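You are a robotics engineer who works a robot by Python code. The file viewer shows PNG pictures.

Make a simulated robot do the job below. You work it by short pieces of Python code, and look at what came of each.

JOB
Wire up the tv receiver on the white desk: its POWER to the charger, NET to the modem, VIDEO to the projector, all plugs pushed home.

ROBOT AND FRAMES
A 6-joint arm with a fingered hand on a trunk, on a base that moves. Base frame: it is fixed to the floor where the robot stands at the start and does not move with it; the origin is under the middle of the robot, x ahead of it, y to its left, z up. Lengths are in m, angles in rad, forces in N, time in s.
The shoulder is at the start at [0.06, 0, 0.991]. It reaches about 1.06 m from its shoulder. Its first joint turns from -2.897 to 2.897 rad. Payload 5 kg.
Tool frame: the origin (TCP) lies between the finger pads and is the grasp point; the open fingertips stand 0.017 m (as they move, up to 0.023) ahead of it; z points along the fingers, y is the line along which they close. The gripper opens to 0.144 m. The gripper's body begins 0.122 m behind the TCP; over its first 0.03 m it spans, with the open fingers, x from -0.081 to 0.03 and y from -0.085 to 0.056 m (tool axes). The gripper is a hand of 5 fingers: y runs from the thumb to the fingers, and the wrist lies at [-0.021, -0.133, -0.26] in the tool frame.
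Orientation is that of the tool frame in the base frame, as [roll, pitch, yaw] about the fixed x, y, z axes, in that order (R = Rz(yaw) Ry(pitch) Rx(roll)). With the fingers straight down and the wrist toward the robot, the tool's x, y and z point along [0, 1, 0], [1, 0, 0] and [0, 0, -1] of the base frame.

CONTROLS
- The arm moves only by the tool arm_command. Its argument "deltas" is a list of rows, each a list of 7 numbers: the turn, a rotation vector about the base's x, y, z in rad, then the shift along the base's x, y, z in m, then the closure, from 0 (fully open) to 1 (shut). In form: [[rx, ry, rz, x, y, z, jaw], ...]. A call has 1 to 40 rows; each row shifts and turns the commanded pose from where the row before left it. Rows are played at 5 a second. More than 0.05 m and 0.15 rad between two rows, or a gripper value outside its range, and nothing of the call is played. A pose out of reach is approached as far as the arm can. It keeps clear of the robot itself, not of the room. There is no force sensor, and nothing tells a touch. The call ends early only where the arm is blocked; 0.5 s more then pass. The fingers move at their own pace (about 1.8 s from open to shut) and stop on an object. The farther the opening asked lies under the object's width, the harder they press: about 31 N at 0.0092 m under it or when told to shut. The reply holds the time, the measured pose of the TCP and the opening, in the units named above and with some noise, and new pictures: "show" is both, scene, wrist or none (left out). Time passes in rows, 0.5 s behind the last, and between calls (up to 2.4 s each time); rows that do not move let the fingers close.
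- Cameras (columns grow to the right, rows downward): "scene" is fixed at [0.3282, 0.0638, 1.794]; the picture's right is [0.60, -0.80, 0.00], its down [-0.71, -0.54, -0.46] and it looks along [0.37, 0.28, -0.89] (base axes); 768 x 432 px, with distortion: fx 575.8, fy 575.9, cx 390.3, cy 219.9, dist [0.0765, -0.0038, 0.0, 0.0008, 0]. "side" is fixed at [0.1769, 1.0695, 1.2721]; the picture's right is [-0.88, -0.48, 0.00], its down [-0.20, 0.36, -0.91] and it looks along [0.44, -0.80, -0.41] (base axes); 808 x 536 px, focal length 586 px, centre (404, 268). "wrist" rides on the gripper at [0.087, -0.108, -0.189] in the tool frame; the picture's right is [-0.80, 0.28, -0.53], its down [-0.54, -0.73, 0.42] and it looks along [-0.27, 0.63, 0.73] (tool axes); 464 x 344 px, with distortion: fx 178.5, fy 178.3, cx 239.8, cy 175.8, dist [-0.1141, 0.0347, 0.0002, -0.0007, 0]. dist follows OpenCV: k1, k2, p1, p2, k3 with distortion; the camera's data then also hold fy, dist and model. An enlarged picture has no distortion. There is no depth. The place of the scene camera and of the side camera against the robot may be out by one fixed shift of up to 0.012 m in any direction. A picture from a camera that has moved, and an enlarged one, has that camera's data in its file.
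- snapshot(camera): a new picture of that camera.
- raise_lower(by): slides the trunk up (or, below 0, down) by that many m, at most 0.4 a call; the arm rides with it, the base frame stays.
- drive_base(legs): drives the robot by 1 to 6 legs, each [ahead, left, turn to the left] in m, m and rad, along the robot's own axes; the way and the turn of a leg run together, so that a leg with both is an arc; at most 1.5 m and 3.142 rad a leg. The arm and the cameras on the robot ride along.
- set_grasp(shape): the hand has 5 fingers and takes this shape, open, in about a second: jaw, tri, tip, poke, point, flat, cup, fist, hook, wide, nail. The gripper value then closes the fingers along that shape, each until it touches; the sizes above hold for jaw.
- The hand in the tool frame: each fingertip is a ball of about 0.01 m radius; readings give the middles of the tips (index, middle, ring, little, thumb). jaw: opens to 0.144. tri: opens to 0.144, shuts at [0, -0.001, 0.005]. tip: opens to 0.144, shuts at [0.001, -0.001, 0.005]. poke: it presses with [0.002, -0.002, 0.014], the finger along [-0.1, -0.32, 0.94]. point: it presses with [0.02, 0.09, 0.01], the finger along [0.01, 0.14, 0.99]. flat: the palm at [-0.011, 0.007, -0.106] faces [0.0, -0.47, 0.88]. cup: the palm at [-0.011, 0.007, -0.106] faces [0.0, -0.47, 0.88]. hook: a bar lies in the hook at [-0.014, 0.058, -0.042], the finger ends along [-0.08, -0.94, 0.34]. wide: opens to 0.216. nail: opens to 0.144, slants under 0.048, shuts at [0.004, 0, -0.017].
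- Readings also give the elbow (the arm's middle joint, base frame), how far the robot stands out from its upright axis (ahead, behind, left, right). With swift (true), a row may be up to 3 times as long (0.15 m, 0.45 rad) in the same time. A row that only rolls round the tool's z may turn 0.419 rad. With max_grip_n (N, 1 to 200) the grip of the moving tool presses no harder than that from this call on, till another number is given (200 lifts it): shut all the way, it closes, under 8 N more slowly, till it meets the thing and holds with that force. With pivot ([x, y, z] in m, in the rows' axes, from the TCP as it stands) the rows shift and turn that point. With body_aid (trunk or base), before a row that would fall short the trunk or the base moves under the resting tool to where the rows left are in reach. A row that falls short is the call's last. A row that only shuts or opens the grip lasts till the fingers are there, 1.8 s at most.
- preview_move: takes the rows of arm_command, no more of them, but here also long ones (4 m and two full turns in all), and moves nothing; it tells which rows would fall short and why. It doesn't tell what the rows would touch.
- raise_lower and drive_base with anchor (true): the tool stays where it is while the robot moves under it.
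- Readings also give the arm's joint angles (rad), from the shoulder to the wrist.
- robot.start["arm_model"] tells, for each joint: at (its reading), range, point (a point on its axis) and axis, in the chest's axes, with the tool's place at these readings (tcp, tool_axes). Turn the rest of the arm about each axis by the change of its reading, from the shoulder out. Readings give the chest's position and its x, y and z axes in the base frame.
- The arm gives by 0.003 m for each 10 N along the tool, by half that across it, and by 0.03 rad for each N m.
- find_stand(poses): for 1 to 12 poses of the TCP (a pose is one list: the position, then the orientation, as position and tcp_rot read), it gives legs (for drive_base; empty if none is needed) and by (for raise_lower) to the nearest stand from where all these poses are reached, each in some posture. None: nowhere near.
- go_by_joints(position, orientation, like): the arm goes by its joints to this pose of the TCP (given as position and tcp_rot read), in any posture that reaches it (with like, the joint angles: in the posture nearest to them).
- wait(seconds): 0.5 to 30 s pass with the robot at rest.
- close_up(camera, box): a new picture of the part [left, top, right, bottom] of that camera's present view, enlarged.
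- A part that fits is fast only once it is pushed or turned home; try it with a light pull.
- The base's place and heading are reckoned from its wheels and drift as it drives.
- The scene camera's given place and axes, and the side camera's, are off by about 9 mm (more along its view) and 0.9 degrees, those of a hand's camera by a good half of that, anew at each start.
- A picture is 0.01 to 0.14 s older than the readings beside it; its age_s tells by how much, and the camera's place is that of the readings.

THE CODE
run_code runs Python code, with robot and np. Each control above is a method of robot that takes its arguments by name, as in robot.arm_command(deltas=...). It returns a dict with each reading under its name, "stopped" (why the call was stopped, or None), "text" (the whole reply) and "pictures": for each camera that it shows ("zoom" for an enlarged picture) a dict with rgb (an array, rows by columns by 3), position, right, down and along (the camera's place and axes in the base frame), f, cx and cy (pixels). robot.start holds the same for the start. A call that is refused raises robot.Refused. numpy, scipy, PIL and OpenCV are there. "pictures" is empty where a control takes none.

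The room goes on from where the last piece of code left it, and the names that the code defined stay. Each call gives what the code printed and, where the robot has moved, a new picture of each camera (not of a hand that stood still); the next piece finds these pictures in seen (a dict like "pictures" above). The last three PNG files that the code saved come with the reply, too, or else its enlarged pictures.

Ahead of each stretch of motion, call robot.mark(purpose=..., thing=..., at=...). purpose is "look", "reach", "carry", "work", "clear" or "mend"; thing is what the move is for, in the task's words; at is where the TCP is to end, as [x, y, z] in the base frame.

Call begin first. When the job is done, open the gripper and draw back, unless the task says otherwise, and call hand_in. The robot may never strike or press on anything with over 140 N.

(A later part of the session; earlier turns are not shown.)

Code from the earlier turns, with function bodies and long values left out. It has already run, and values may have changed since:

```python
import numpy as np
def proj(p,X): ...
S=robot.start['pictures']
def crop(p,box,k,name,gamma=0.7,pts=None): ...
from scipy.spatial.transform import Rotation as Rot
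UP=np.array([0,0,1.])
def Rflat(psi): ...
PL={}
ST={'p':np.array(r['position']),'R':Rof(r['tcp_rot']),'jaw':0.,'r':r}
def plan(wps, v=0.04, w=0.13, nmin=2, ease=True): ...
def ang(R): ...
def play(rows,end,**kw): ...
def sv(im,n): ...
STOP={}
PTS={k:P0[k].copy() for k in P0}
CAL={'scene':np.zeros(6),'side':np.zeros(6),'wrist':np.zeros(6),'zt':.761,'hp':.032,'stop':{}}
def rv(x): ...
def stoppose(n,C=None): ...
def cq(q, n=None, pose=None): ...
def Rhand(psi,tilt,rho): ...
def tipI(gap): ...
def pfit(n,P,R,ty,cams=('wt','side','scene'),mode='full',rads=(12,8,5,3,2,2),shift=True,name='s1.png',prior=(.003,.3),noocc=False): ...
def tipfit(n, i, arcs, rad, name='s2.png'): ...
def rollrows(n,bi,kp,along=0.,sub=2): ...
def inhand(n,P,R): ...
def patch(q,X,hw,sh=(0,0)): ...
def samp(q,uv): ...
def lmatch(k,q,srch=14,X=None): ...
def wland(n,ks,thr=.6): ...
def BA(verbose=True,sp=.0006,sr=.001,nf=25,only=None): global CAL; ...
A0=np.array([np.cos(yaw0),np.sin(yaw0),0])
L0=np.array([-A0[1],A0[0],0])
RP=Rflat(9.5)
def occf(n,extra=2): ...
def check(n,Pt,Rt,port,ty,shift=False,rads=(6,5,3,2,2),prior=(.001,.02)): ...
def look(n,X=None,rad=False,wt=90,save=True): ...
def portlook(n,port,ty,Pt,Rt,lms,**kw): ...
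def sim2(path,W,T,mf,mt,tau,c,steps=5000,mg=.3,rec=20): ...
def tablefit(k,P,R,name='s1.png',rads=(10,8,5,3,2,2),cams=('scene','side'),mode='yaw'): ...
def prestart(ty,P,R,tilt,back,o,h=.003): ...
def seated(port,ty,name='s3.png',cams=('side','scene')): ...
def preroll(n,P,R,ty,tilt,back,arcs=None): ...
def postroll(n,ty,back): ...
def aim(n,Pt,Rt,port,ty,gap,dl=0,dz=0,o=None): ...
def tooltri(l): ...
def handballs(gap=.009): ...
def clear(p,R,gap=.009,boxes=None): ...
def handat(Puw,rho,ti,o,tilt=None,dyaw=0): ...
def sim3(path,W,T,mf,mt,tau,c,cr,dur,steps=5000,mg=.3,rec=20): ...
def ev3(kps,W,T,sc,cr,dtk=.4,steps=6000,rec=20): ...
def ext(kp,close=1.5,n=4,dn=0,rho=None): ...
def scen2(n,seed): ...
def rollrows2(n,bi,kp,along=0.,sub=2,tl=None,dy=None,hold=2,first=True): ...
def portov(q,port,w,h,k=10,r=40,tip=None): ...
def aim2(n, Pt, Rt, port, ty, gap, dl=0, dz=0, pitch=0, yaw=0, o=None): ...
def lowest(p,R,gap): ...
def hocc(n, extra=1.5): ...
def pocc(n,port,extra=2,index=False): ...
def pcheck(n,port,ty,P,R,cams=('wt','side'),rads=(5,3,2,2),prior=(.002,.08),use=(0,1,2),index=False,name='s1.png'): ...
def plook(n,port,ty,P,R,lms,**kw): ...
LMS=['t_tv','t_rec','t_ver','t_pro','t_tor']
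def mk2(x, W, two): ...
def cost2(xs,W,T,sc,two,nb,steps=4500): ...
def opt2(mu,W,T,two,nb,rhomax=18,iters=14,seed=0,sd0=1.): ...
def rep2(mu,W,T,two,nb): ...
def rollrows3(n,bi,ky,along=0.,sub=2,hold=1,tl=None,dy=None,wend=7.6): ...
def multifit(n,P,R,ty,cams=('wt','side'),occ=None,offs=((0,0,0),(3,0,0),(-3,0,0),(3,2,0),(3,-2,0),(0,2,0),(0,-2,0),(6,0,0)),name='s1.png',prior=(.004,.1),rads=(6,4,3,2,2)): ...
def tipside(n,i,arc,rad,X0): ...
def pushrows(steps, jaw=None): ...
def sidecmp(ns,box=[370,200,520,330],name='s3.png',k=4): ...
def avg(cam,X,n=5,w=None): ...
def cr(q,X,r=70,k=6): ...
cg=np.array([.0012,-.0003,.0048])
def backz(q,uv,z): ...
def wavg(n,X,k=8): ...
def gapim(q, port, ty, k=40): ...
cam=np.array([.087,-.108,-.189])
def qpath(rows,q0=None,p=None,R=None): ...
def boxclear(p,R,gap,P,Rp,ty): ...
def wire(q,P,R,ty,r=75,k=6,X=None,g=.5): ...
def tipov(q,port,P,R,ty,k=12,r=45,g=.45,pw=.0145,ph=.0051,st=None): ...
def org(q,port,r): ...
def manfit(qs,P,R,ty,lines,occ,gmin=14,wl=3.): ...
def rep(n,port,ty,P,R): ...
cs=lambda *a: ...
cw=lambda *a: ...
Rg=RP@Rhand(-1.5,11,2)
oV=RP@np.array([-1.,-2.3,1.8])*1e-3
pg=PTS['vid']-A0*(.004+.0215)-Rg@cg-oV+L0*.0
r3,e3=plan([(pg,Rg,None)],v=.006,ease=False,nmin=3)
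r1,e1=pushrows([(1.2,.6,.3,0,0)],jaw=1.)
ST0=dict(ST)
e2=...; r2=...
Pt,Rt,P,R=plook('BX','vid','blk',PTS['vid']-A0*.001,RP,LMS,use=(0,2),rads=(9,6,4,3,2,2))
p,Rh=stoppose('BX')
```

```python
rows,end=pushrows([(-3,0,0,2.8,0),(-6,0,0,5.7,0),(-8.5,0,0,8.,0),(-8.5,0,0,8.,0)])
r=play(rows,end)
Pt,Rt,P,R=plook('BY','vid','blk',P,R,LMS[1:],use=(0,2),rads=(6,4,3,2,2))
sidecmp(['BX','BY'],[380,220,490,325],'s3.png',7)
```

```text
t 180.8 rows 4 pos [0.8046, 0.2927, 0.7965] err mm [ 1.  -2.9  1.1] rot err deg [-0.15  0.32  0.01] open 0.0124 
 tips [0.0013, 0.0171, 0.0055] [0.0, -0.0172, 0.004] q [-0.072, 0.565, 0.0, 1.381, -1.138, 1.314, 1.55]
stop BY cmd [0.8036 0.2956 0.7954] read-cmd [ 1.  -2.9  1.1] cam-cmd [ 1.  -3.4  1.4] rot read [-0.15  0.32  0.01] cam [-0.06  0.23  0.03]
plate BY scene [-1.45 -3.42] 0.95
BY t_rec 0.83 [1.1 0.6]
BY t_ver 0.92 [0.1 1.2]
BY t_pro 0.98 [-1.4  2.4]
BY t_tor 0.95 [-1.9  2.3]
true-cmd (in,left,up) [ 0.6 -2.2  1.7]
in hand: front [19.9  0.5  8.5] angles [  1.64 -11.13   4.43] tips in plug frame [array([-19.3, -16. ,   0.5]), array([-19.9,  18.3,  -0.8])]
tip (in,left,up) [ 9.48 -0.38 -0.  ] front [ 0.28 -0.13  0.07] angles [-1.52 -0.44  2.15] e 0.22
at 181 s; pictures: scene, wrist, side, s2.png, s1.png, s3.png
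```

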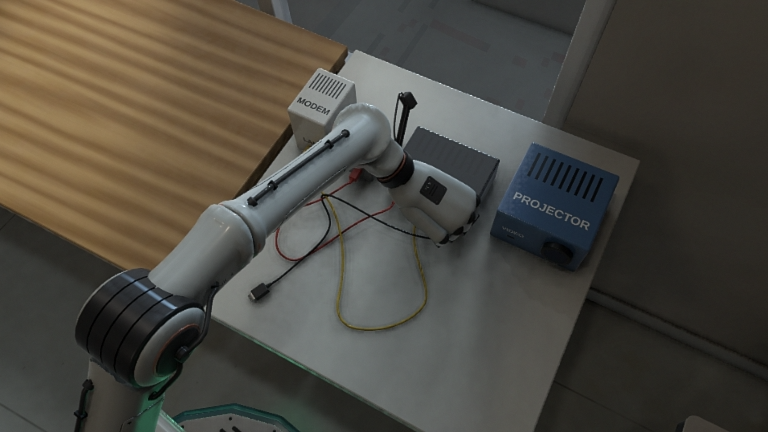

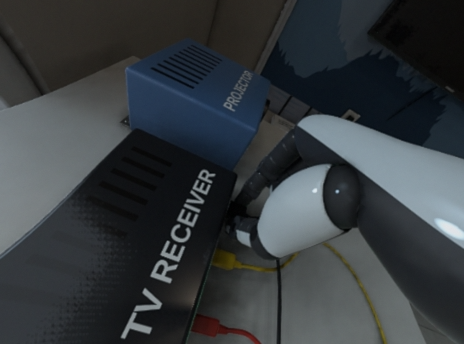

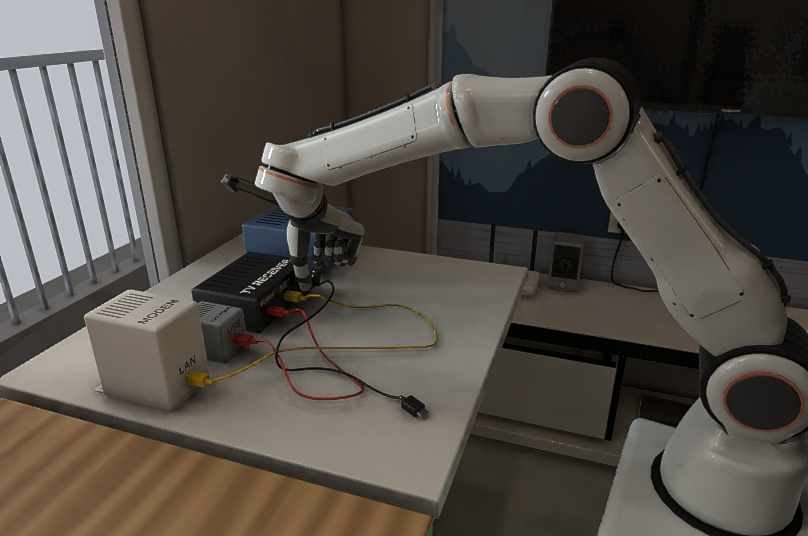

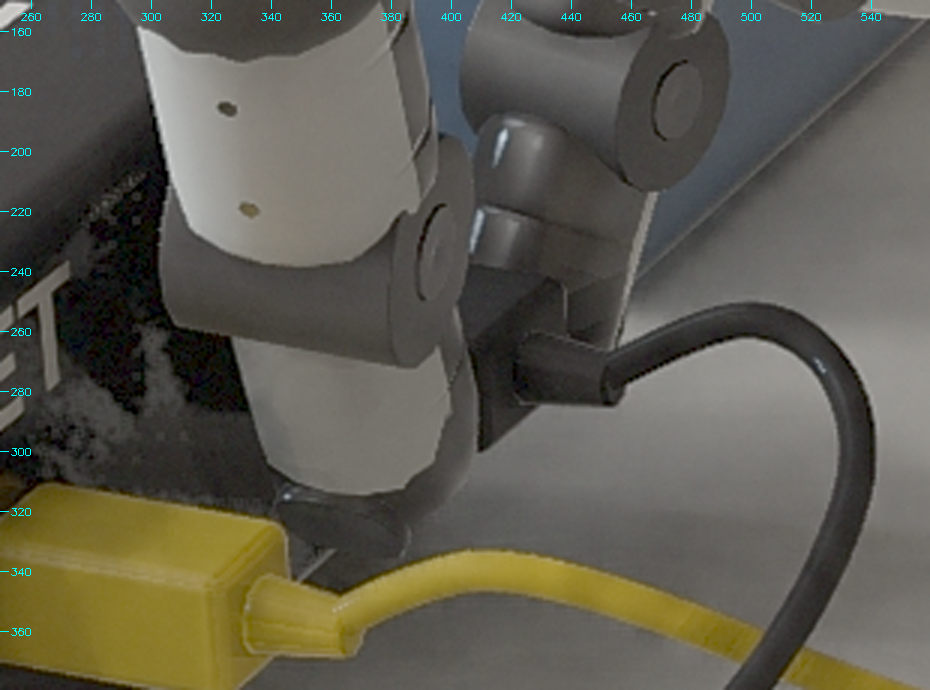

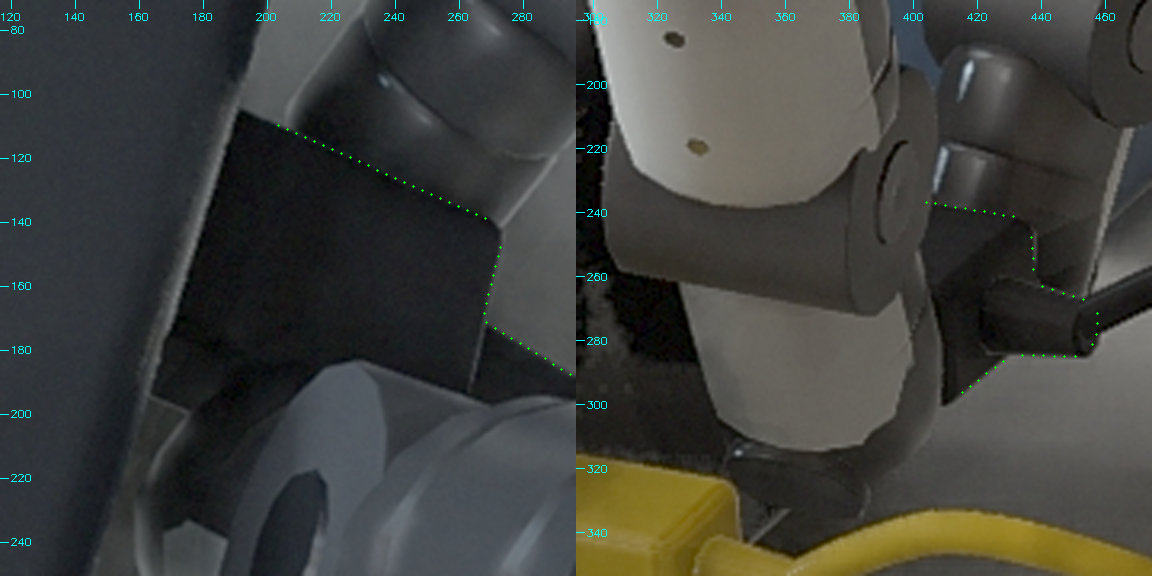

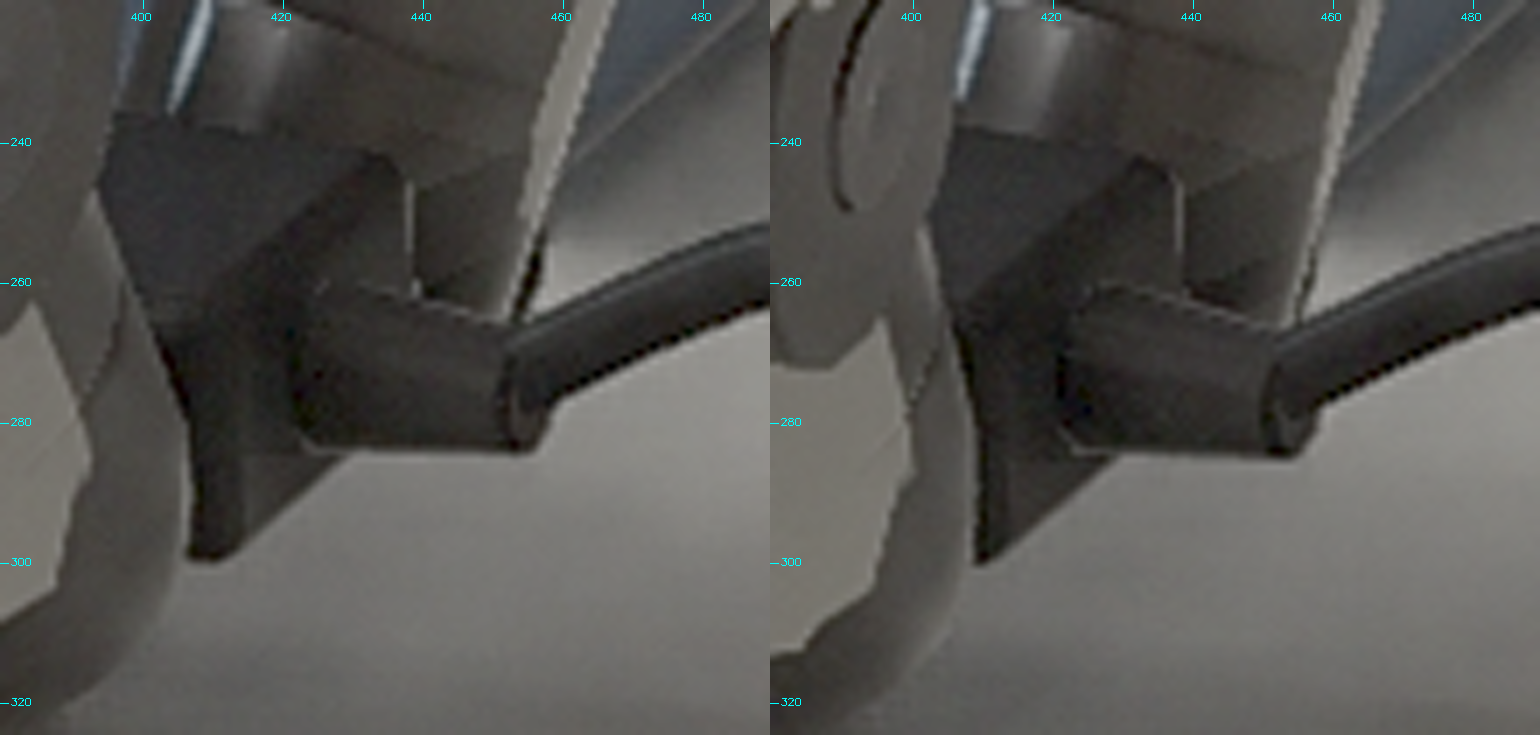

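```python
rows,end=pushrows([(3.2,-.2,0,-2.7,0),(6.4,-.3,0,-5.4,0),(9.6,-.3,0,-8.,.5),(9.6,-.3,0,-8.,.5)])
r=play(rows,end)
Pt,Rt,P,R=plook('BZ','vid','blk',P,R,LMS[1:],use=(0,2),rads=(6,4,3,2,2))
sidecmp(['BX','BY','BZ'],[400,220,490,325],'s3.png',6)
```

```text
t 182.0 rows 4 pos [0.8072, 0.2939, 0.797] err mm [-5.9 -3.3  1.6] rot err deg [-0.07  0.67 -0.29] open 0.0123 
 tips [0.001, 0.0188, 0.0064] [-0.0045, -0.0152, 0.0028] q [-0.087, 0.642, 0.0, 1.262, -1.175, 1.478, 1.578]
stop BZ cmd [0.8131 0.2972 0.7954] read-cmd [-5.9 -3.3  1.6] cam-cmd [-7.1 -5.2  2. ] rot read [-0.07  0.67 -0.29] cam [-0.13  0.55 -0.38]
plate BZ scene [ 1.47 -7.07] 0.97
BZ t_rec 0.82 [11.3 -0.5]
BZ t_ver 0.91 [10.  1.]
BZ t_pro 0.98 [7.5 3.2]
BZ t_tor 0.96 [5.6 3.2]
true-cmd (in,left,up) [-5.8 -2.4  1.6]
in hand: front [16.8 -2.   7.7] angles [ 10.92 -10.4    6.65] tips in plug frame [array([-19.4, -17.6,  -0.1]), array([-19. ,  17.1,  -0.5])]
tip (in,left,up) [ 9.56 -0.36  0.15] front [ 0.36 -0.25  0.16] angles [-0.69 -0.05  2.6 ] e 0.27
at 182 s; pictures: scene, wrist, side, s2.png, s1.png, s3.png
```

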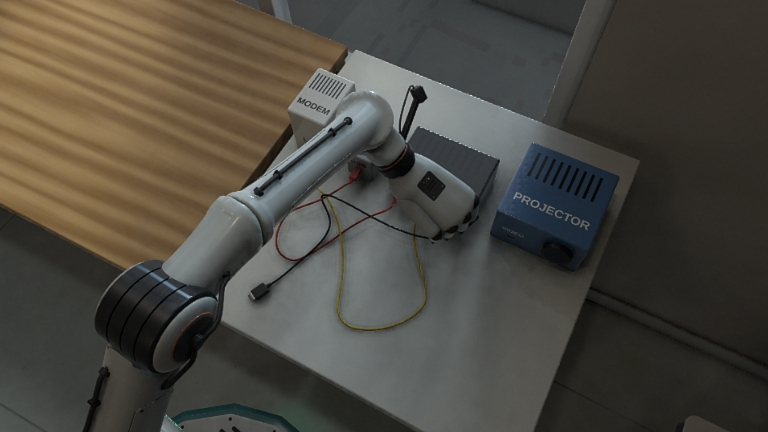

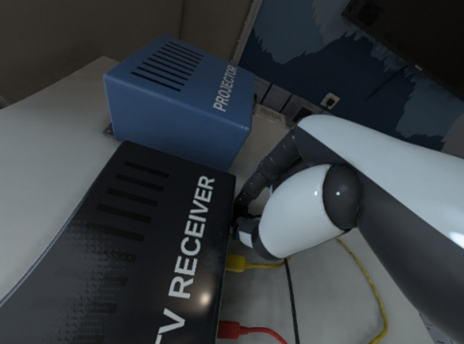

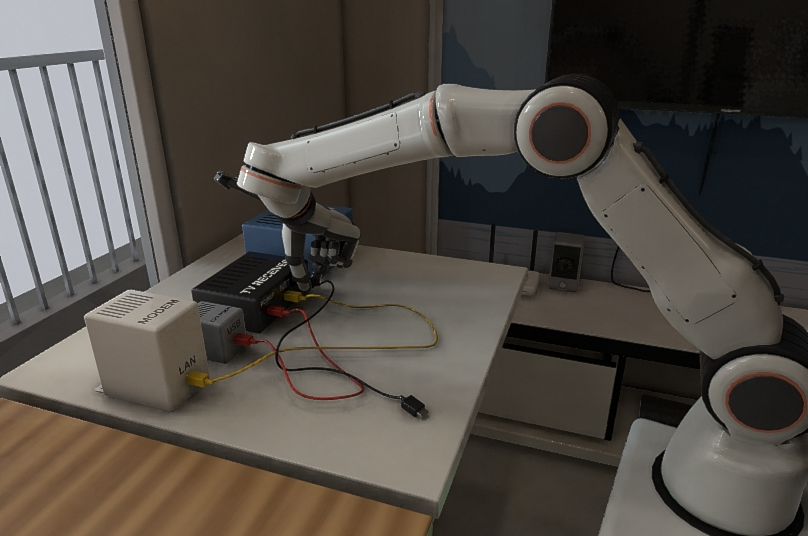

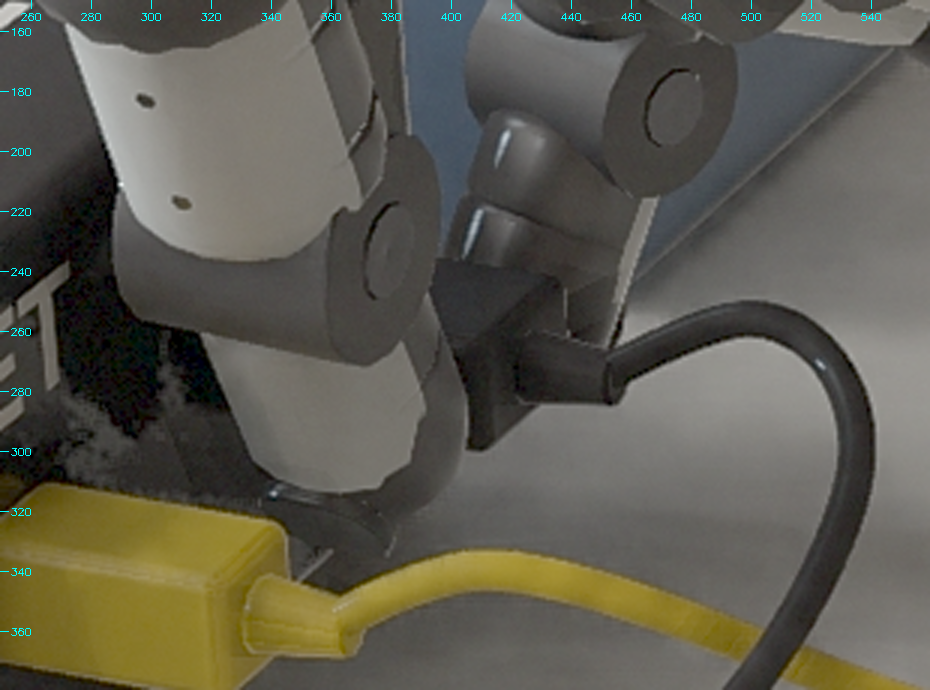

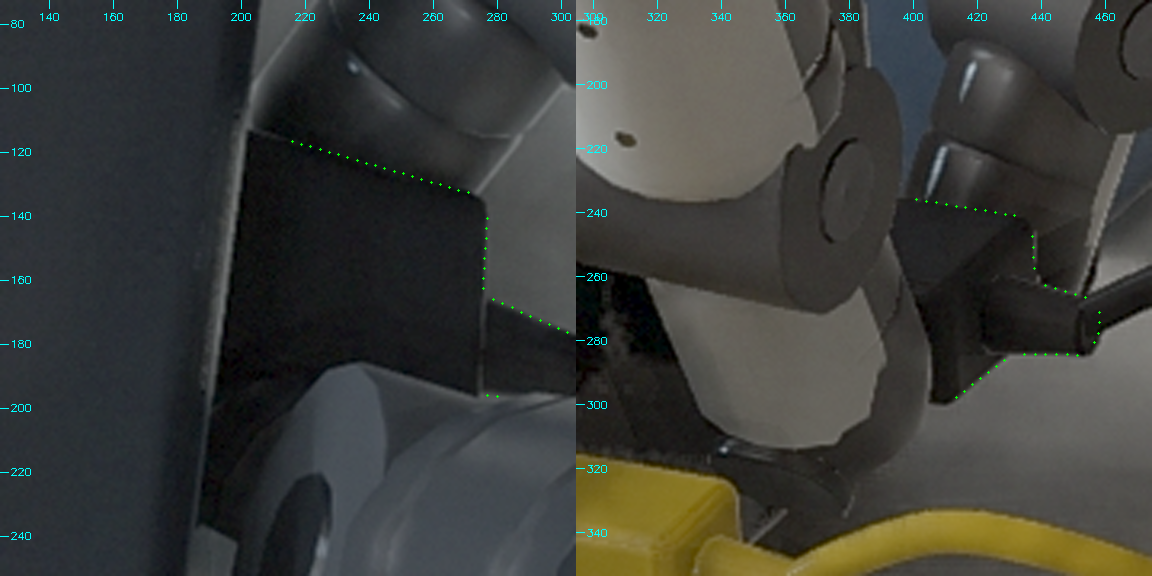

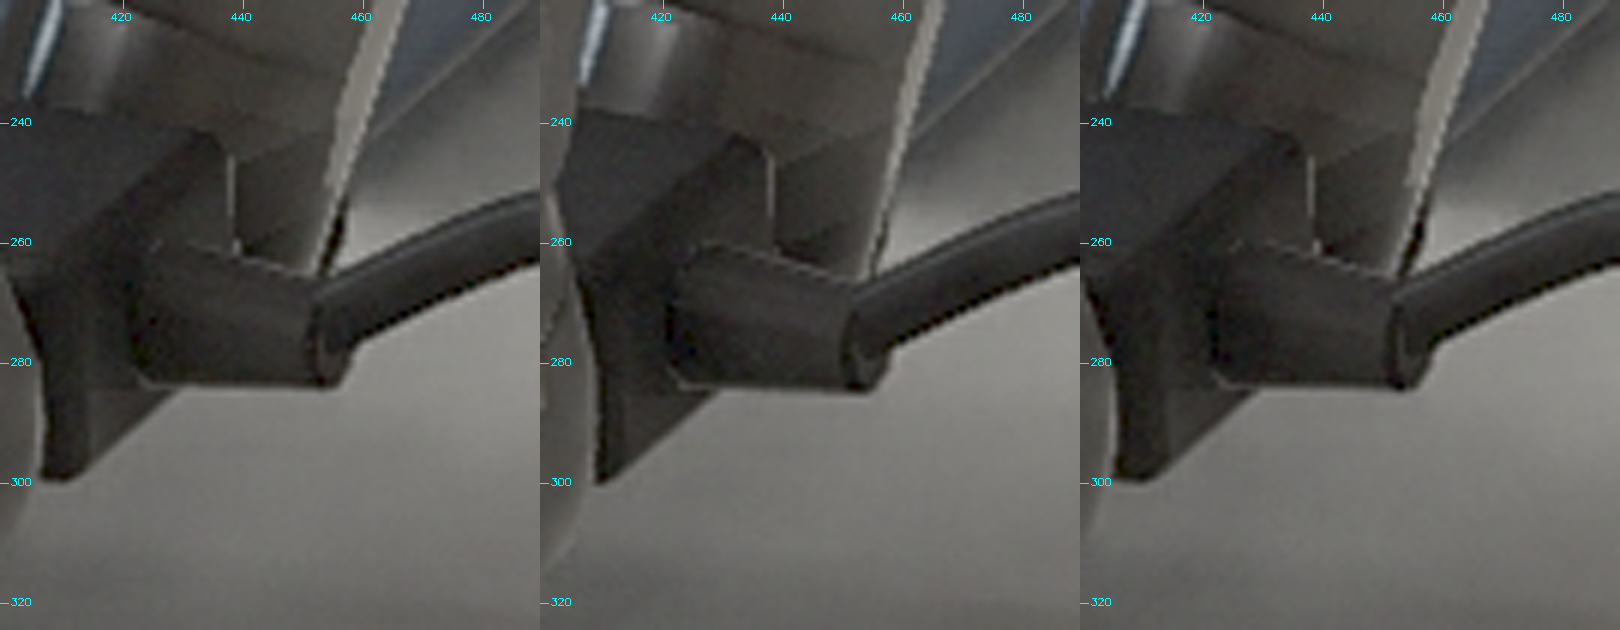

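```python
ST0=dict(ST)
r1,e1=pushrows([(-3,0,0,2.7,0),(-6,0,0,5.4,0)]);ST.update(p=e1[0],R=e1[1])
r2,e2=pushrows([(0,0,0,0,0)],jaw=.80);ST.update(p=e2[0],R=e2[1],jaw=.80)
r3,e3=pushrows([(0,0,0,0,0)])
Rv=RP@Rhand(0,10,2);pv=ST['p']+UP*.05;pv-=A0*((pv+oV+Rv@cam-PTS['vid'])@A0+.003)
r4,e4=plan([(ST['p']+UP*.026-A0*.006,None,None),(pv,Rv,None)],v=.025);ST.update(ST0)
robot.mark(purpose='clear',thing='black video plug in the receiver',at=pv.tolist())
r=play(np.vstack([r1,r2,r3,r4]),e4)
D=look('CA',X=PTS['vid']-A0*.02,save=False)
WG4={}
for k in ('vid','net','pow'):
    q=wavg('CA',PTS[k]);WG4[k]=q;print(k,(RP.T@(q['position']-PTS[k])*1e3).round(1))
sv(np.hstack([gapim(WG4[k],k,t) for k,t in (('vid','blk'),('net','yel'),('pow','redC'))]),'s1.png')
sv(np.hstack([cr(WG4[k],PTS[k],50,8) for k in ('vid','net')]),'s2.png')
sidecmp(['BZ','CA'],[340,220,490,325],'s3.png',6)
```

```text
t 185.4 rows 10 pos [0.7719, 0.2873, 0.8478] err mm [ 1.3 -2.6  2.4] rot err deg [-0.26  0.15 -0.04] open 0.0303 
 tips [0.0001, 0.0255, 0.0057] [-0.0004, -0.0245, 0.0038] q [-0.059, 0.419, 0.0, 1.473, -1.121, 1.323, 1.445]
stop CA cmd [0.7706 0.2899 0.8454] read-cmd [ 1.3 -2.6  2.4] cam-cmd [ 0.1 -3.9  2.8] rot read [-0.26  0.15 -0.04] cam [-0.24  0.04 -0.1 ]
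vid [ -4.4 109.  239.3]
net [ -4.5  51.1 239.2]
pow [ -4.1  -6.7 239.1]
at 185 s; pictures: scene, wrist, side, s1.png, s2.png, s3.png
```

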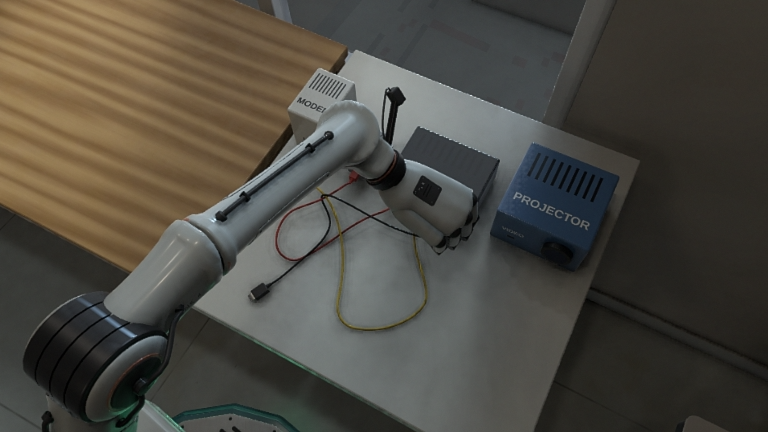

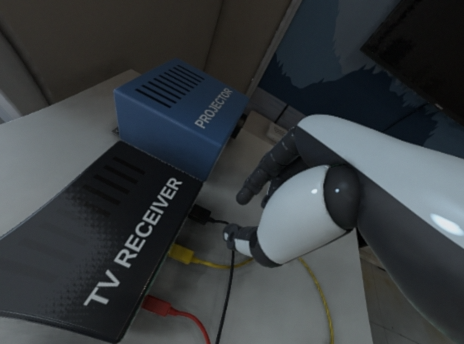

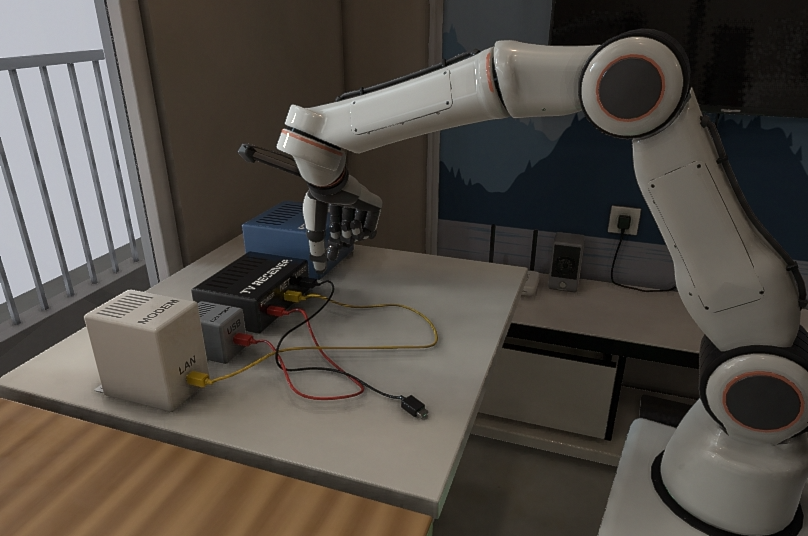

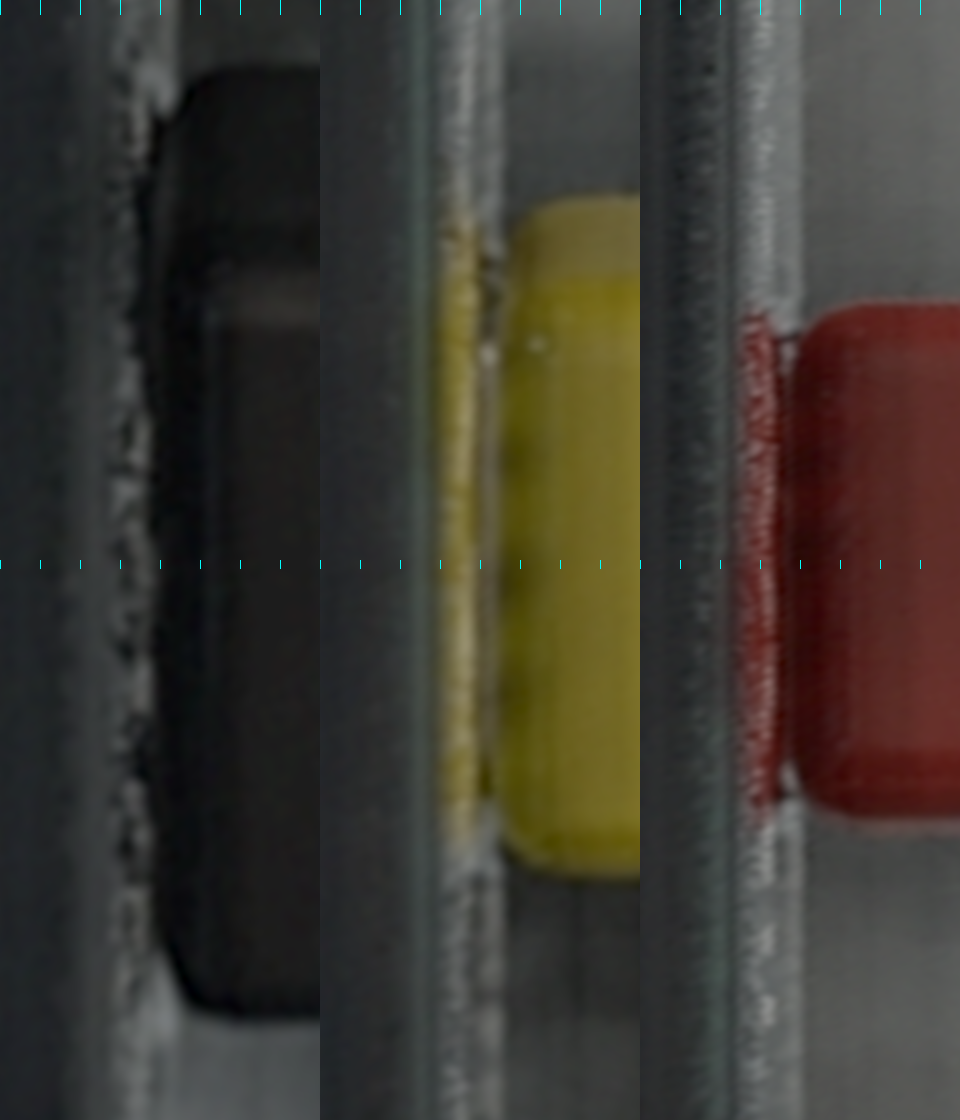

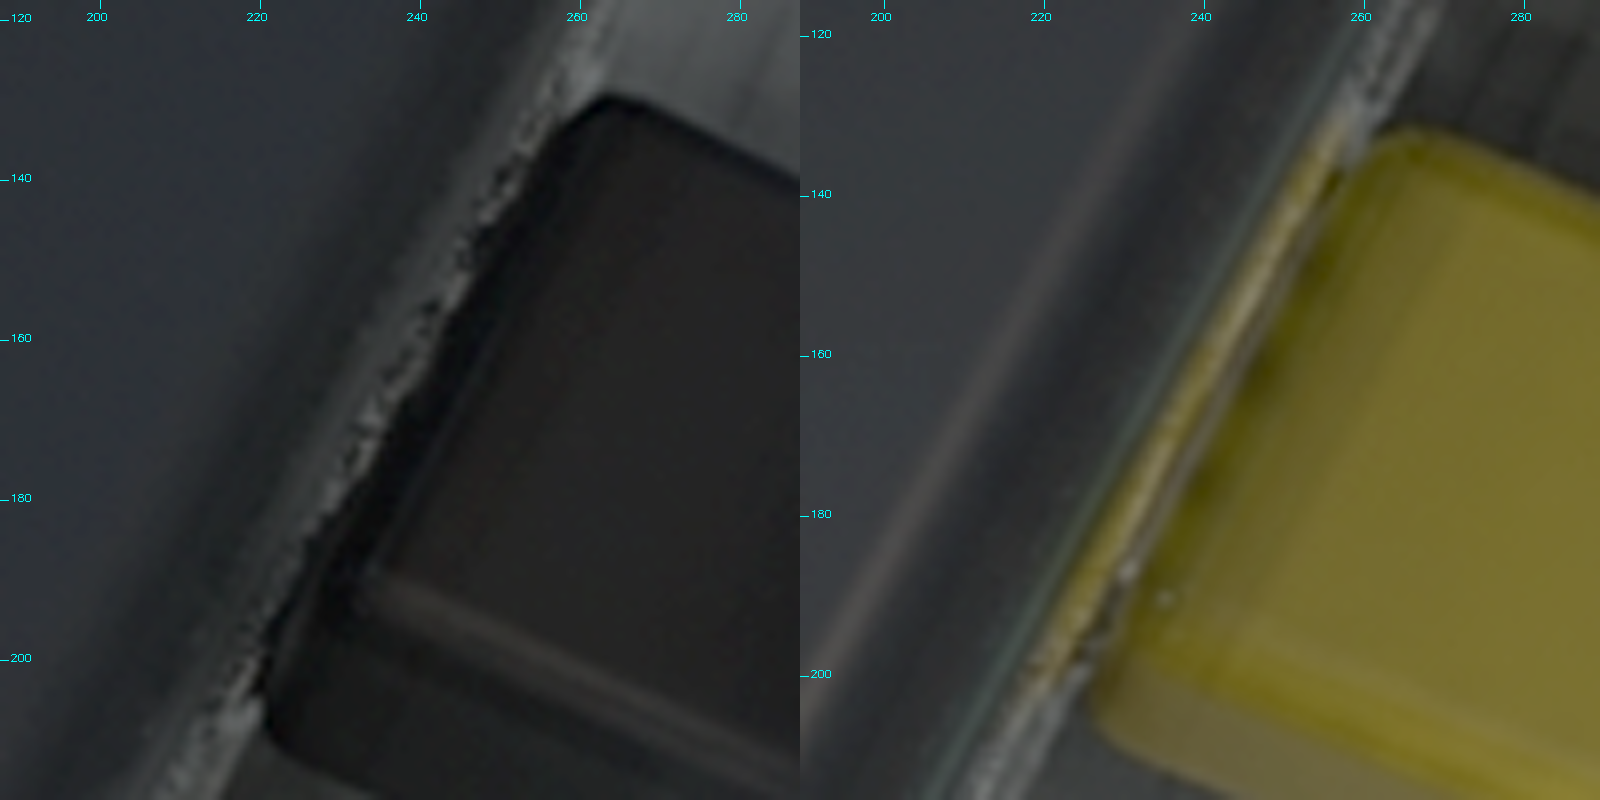

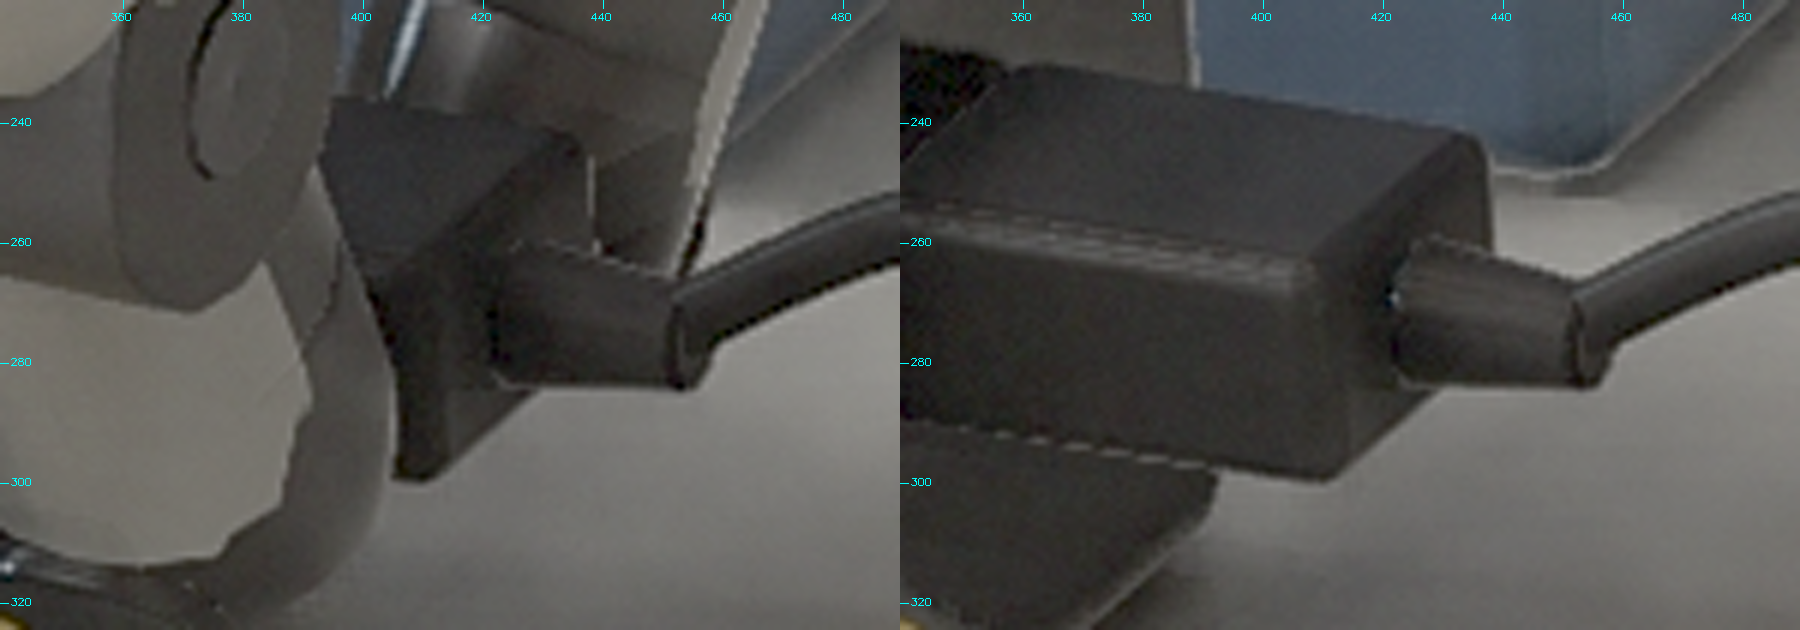

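```python
q=avg('scene',np.array([.6,.48,.765]),4,230);sv(crop(q,[0,0,768,432],2,None,.6),'s1.png');QB=q
q=avg('side',np.array([.62,.47,.775]),4,230);sv(crop(q,[0,0,808,536],2,None,.6),'s2.png');QS=q
X=backz(cq(dict(S['scene'],cam='scene')),(259,292),CAL['zt']+.01);print(X)
q=avg('scene',X,4);q2=avg('side',X,4);sv(np.hstack([cr(q,X,100,4),cr(q2,X,100,4)]),'s3.png')
```

```text
[0.4823 0.4935 0.7706]
at 185 s; pictures: s1.png, s2.png, s3.png
```

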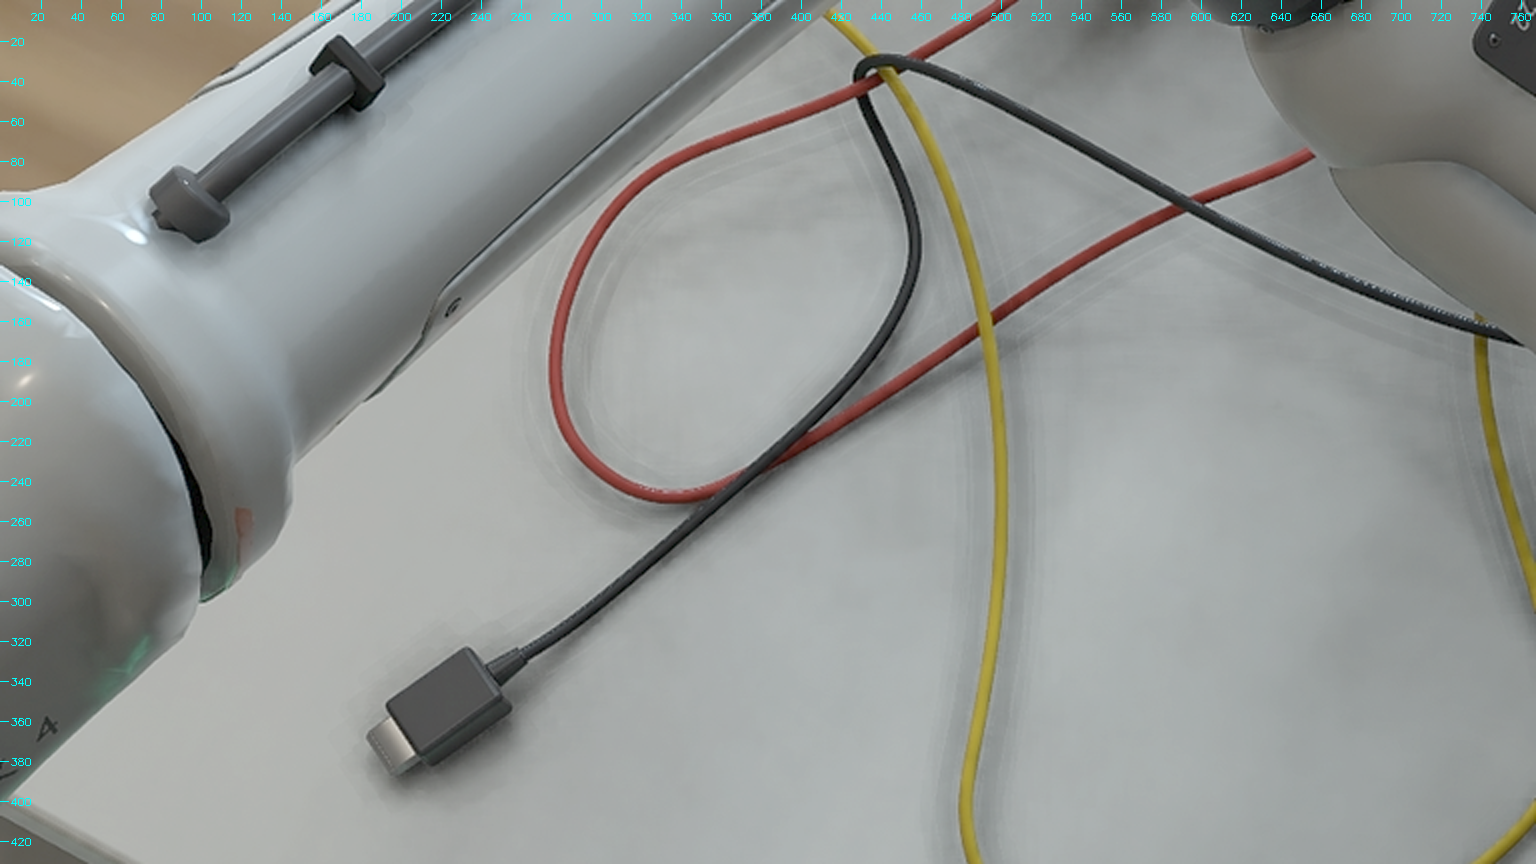

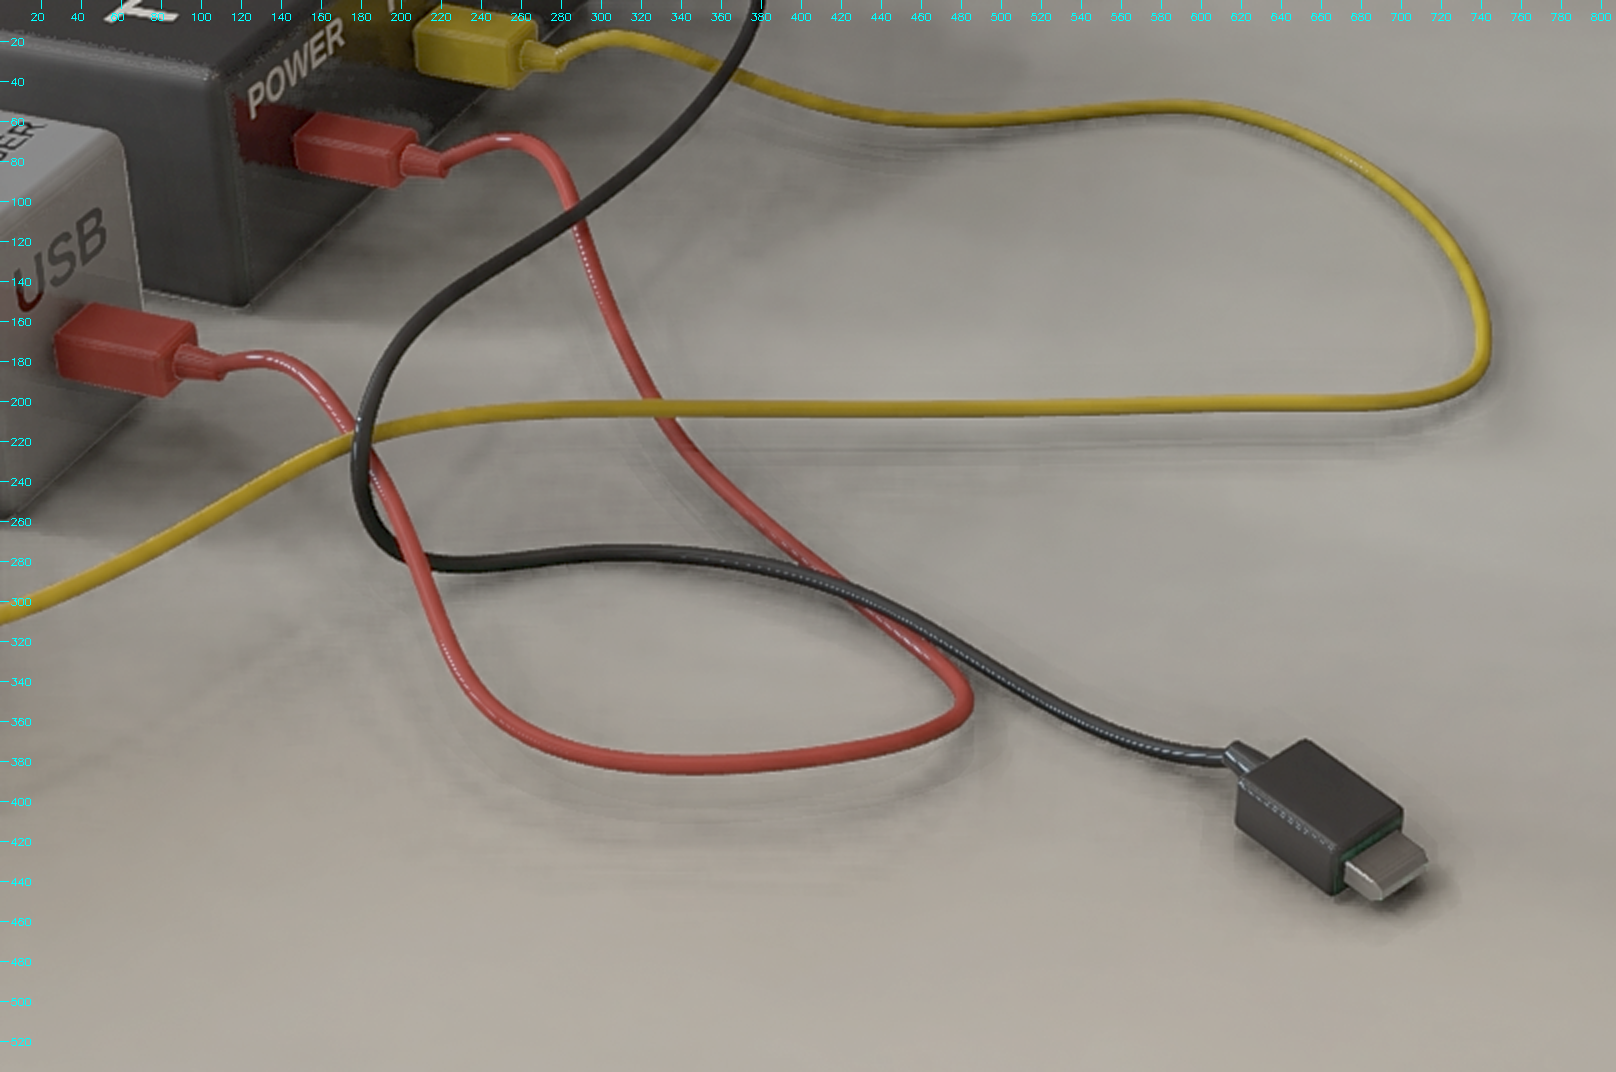

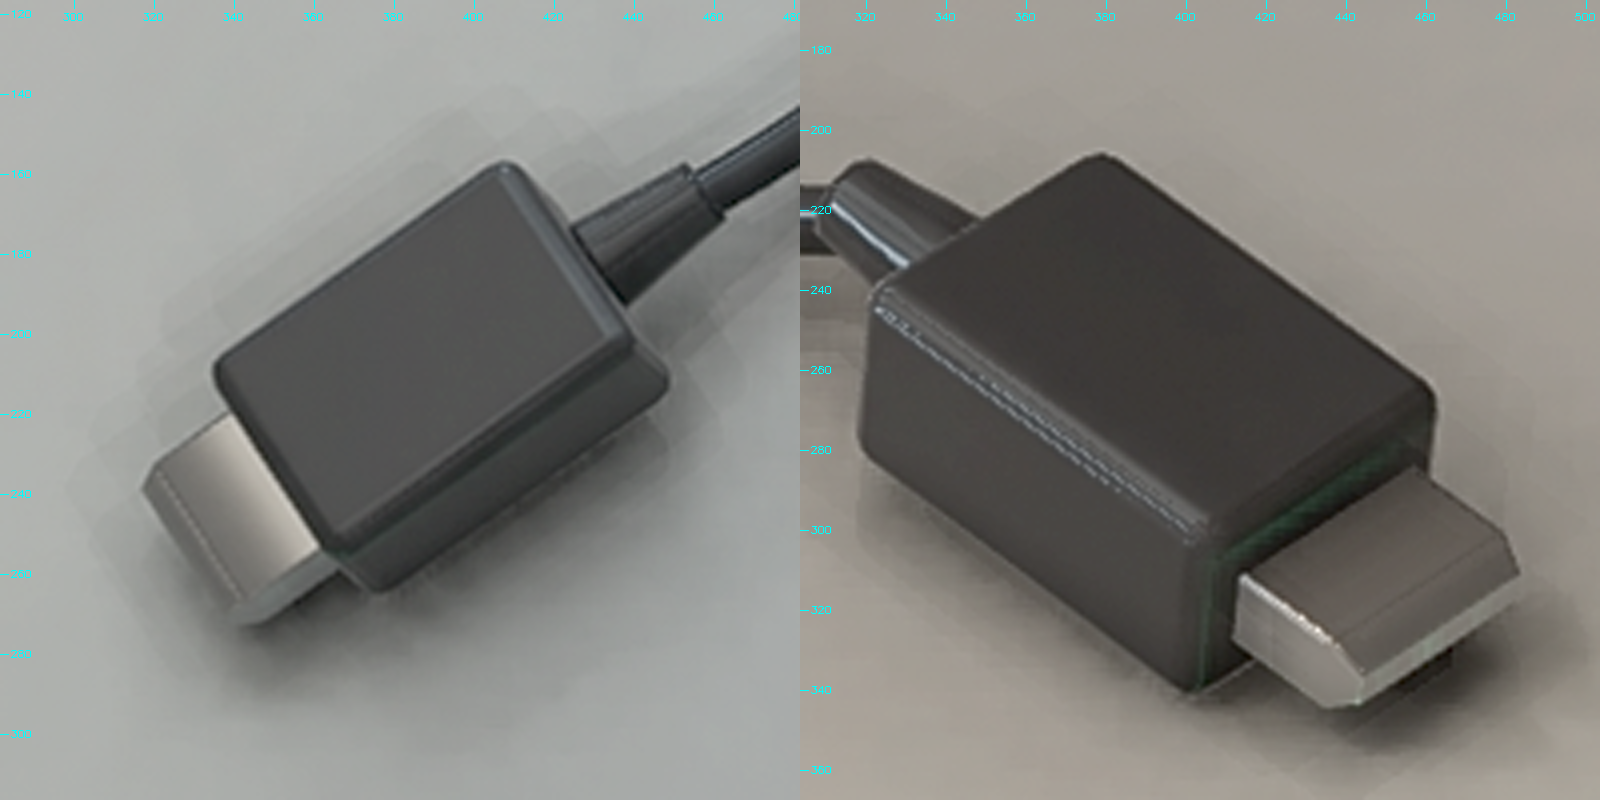

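```python
q=avg('scene',X,1);c=proj(q,X)[0];o_=np.array([int(c[0])-100,int(c[1])-100])
a=backz(q,o_+np.array([275,452])/4,CAL['zt']+.013);b=backz(q,o_+np.array([565,255])/4,CAL['zt']+.015);psi=np.degrees(np.arctan2(*(a-b)[[1,0]]));P=a.copy();P[2]=CAL['zt']+.0065;print(P,psi)
PL['blkR']=tablefit('blkR',P,Rflat(psi),'s1.png',mode='full',rads=(12,10,8,5,3,2,2))
P,R=PL['blkR'];print('height at 0,20,27.6 mm back',[round(((P-R[:,0]*s)[2]-CAL['zt'])*1e3,1) for s in (0,.02,.0276)])
```

```text
[0.4731 0.4969 0.7671] 163.1387745634959
blkR front [0.4726 0.4974 0.7667] angles [163.7   -5.98   0.86] mid height 0.0076 0.25
height at 0,20,27.6 mm back [np.float64(6.1), np.float64(8.2), np.float64(9.0)]
at 185 s; pictures: s1.png
```

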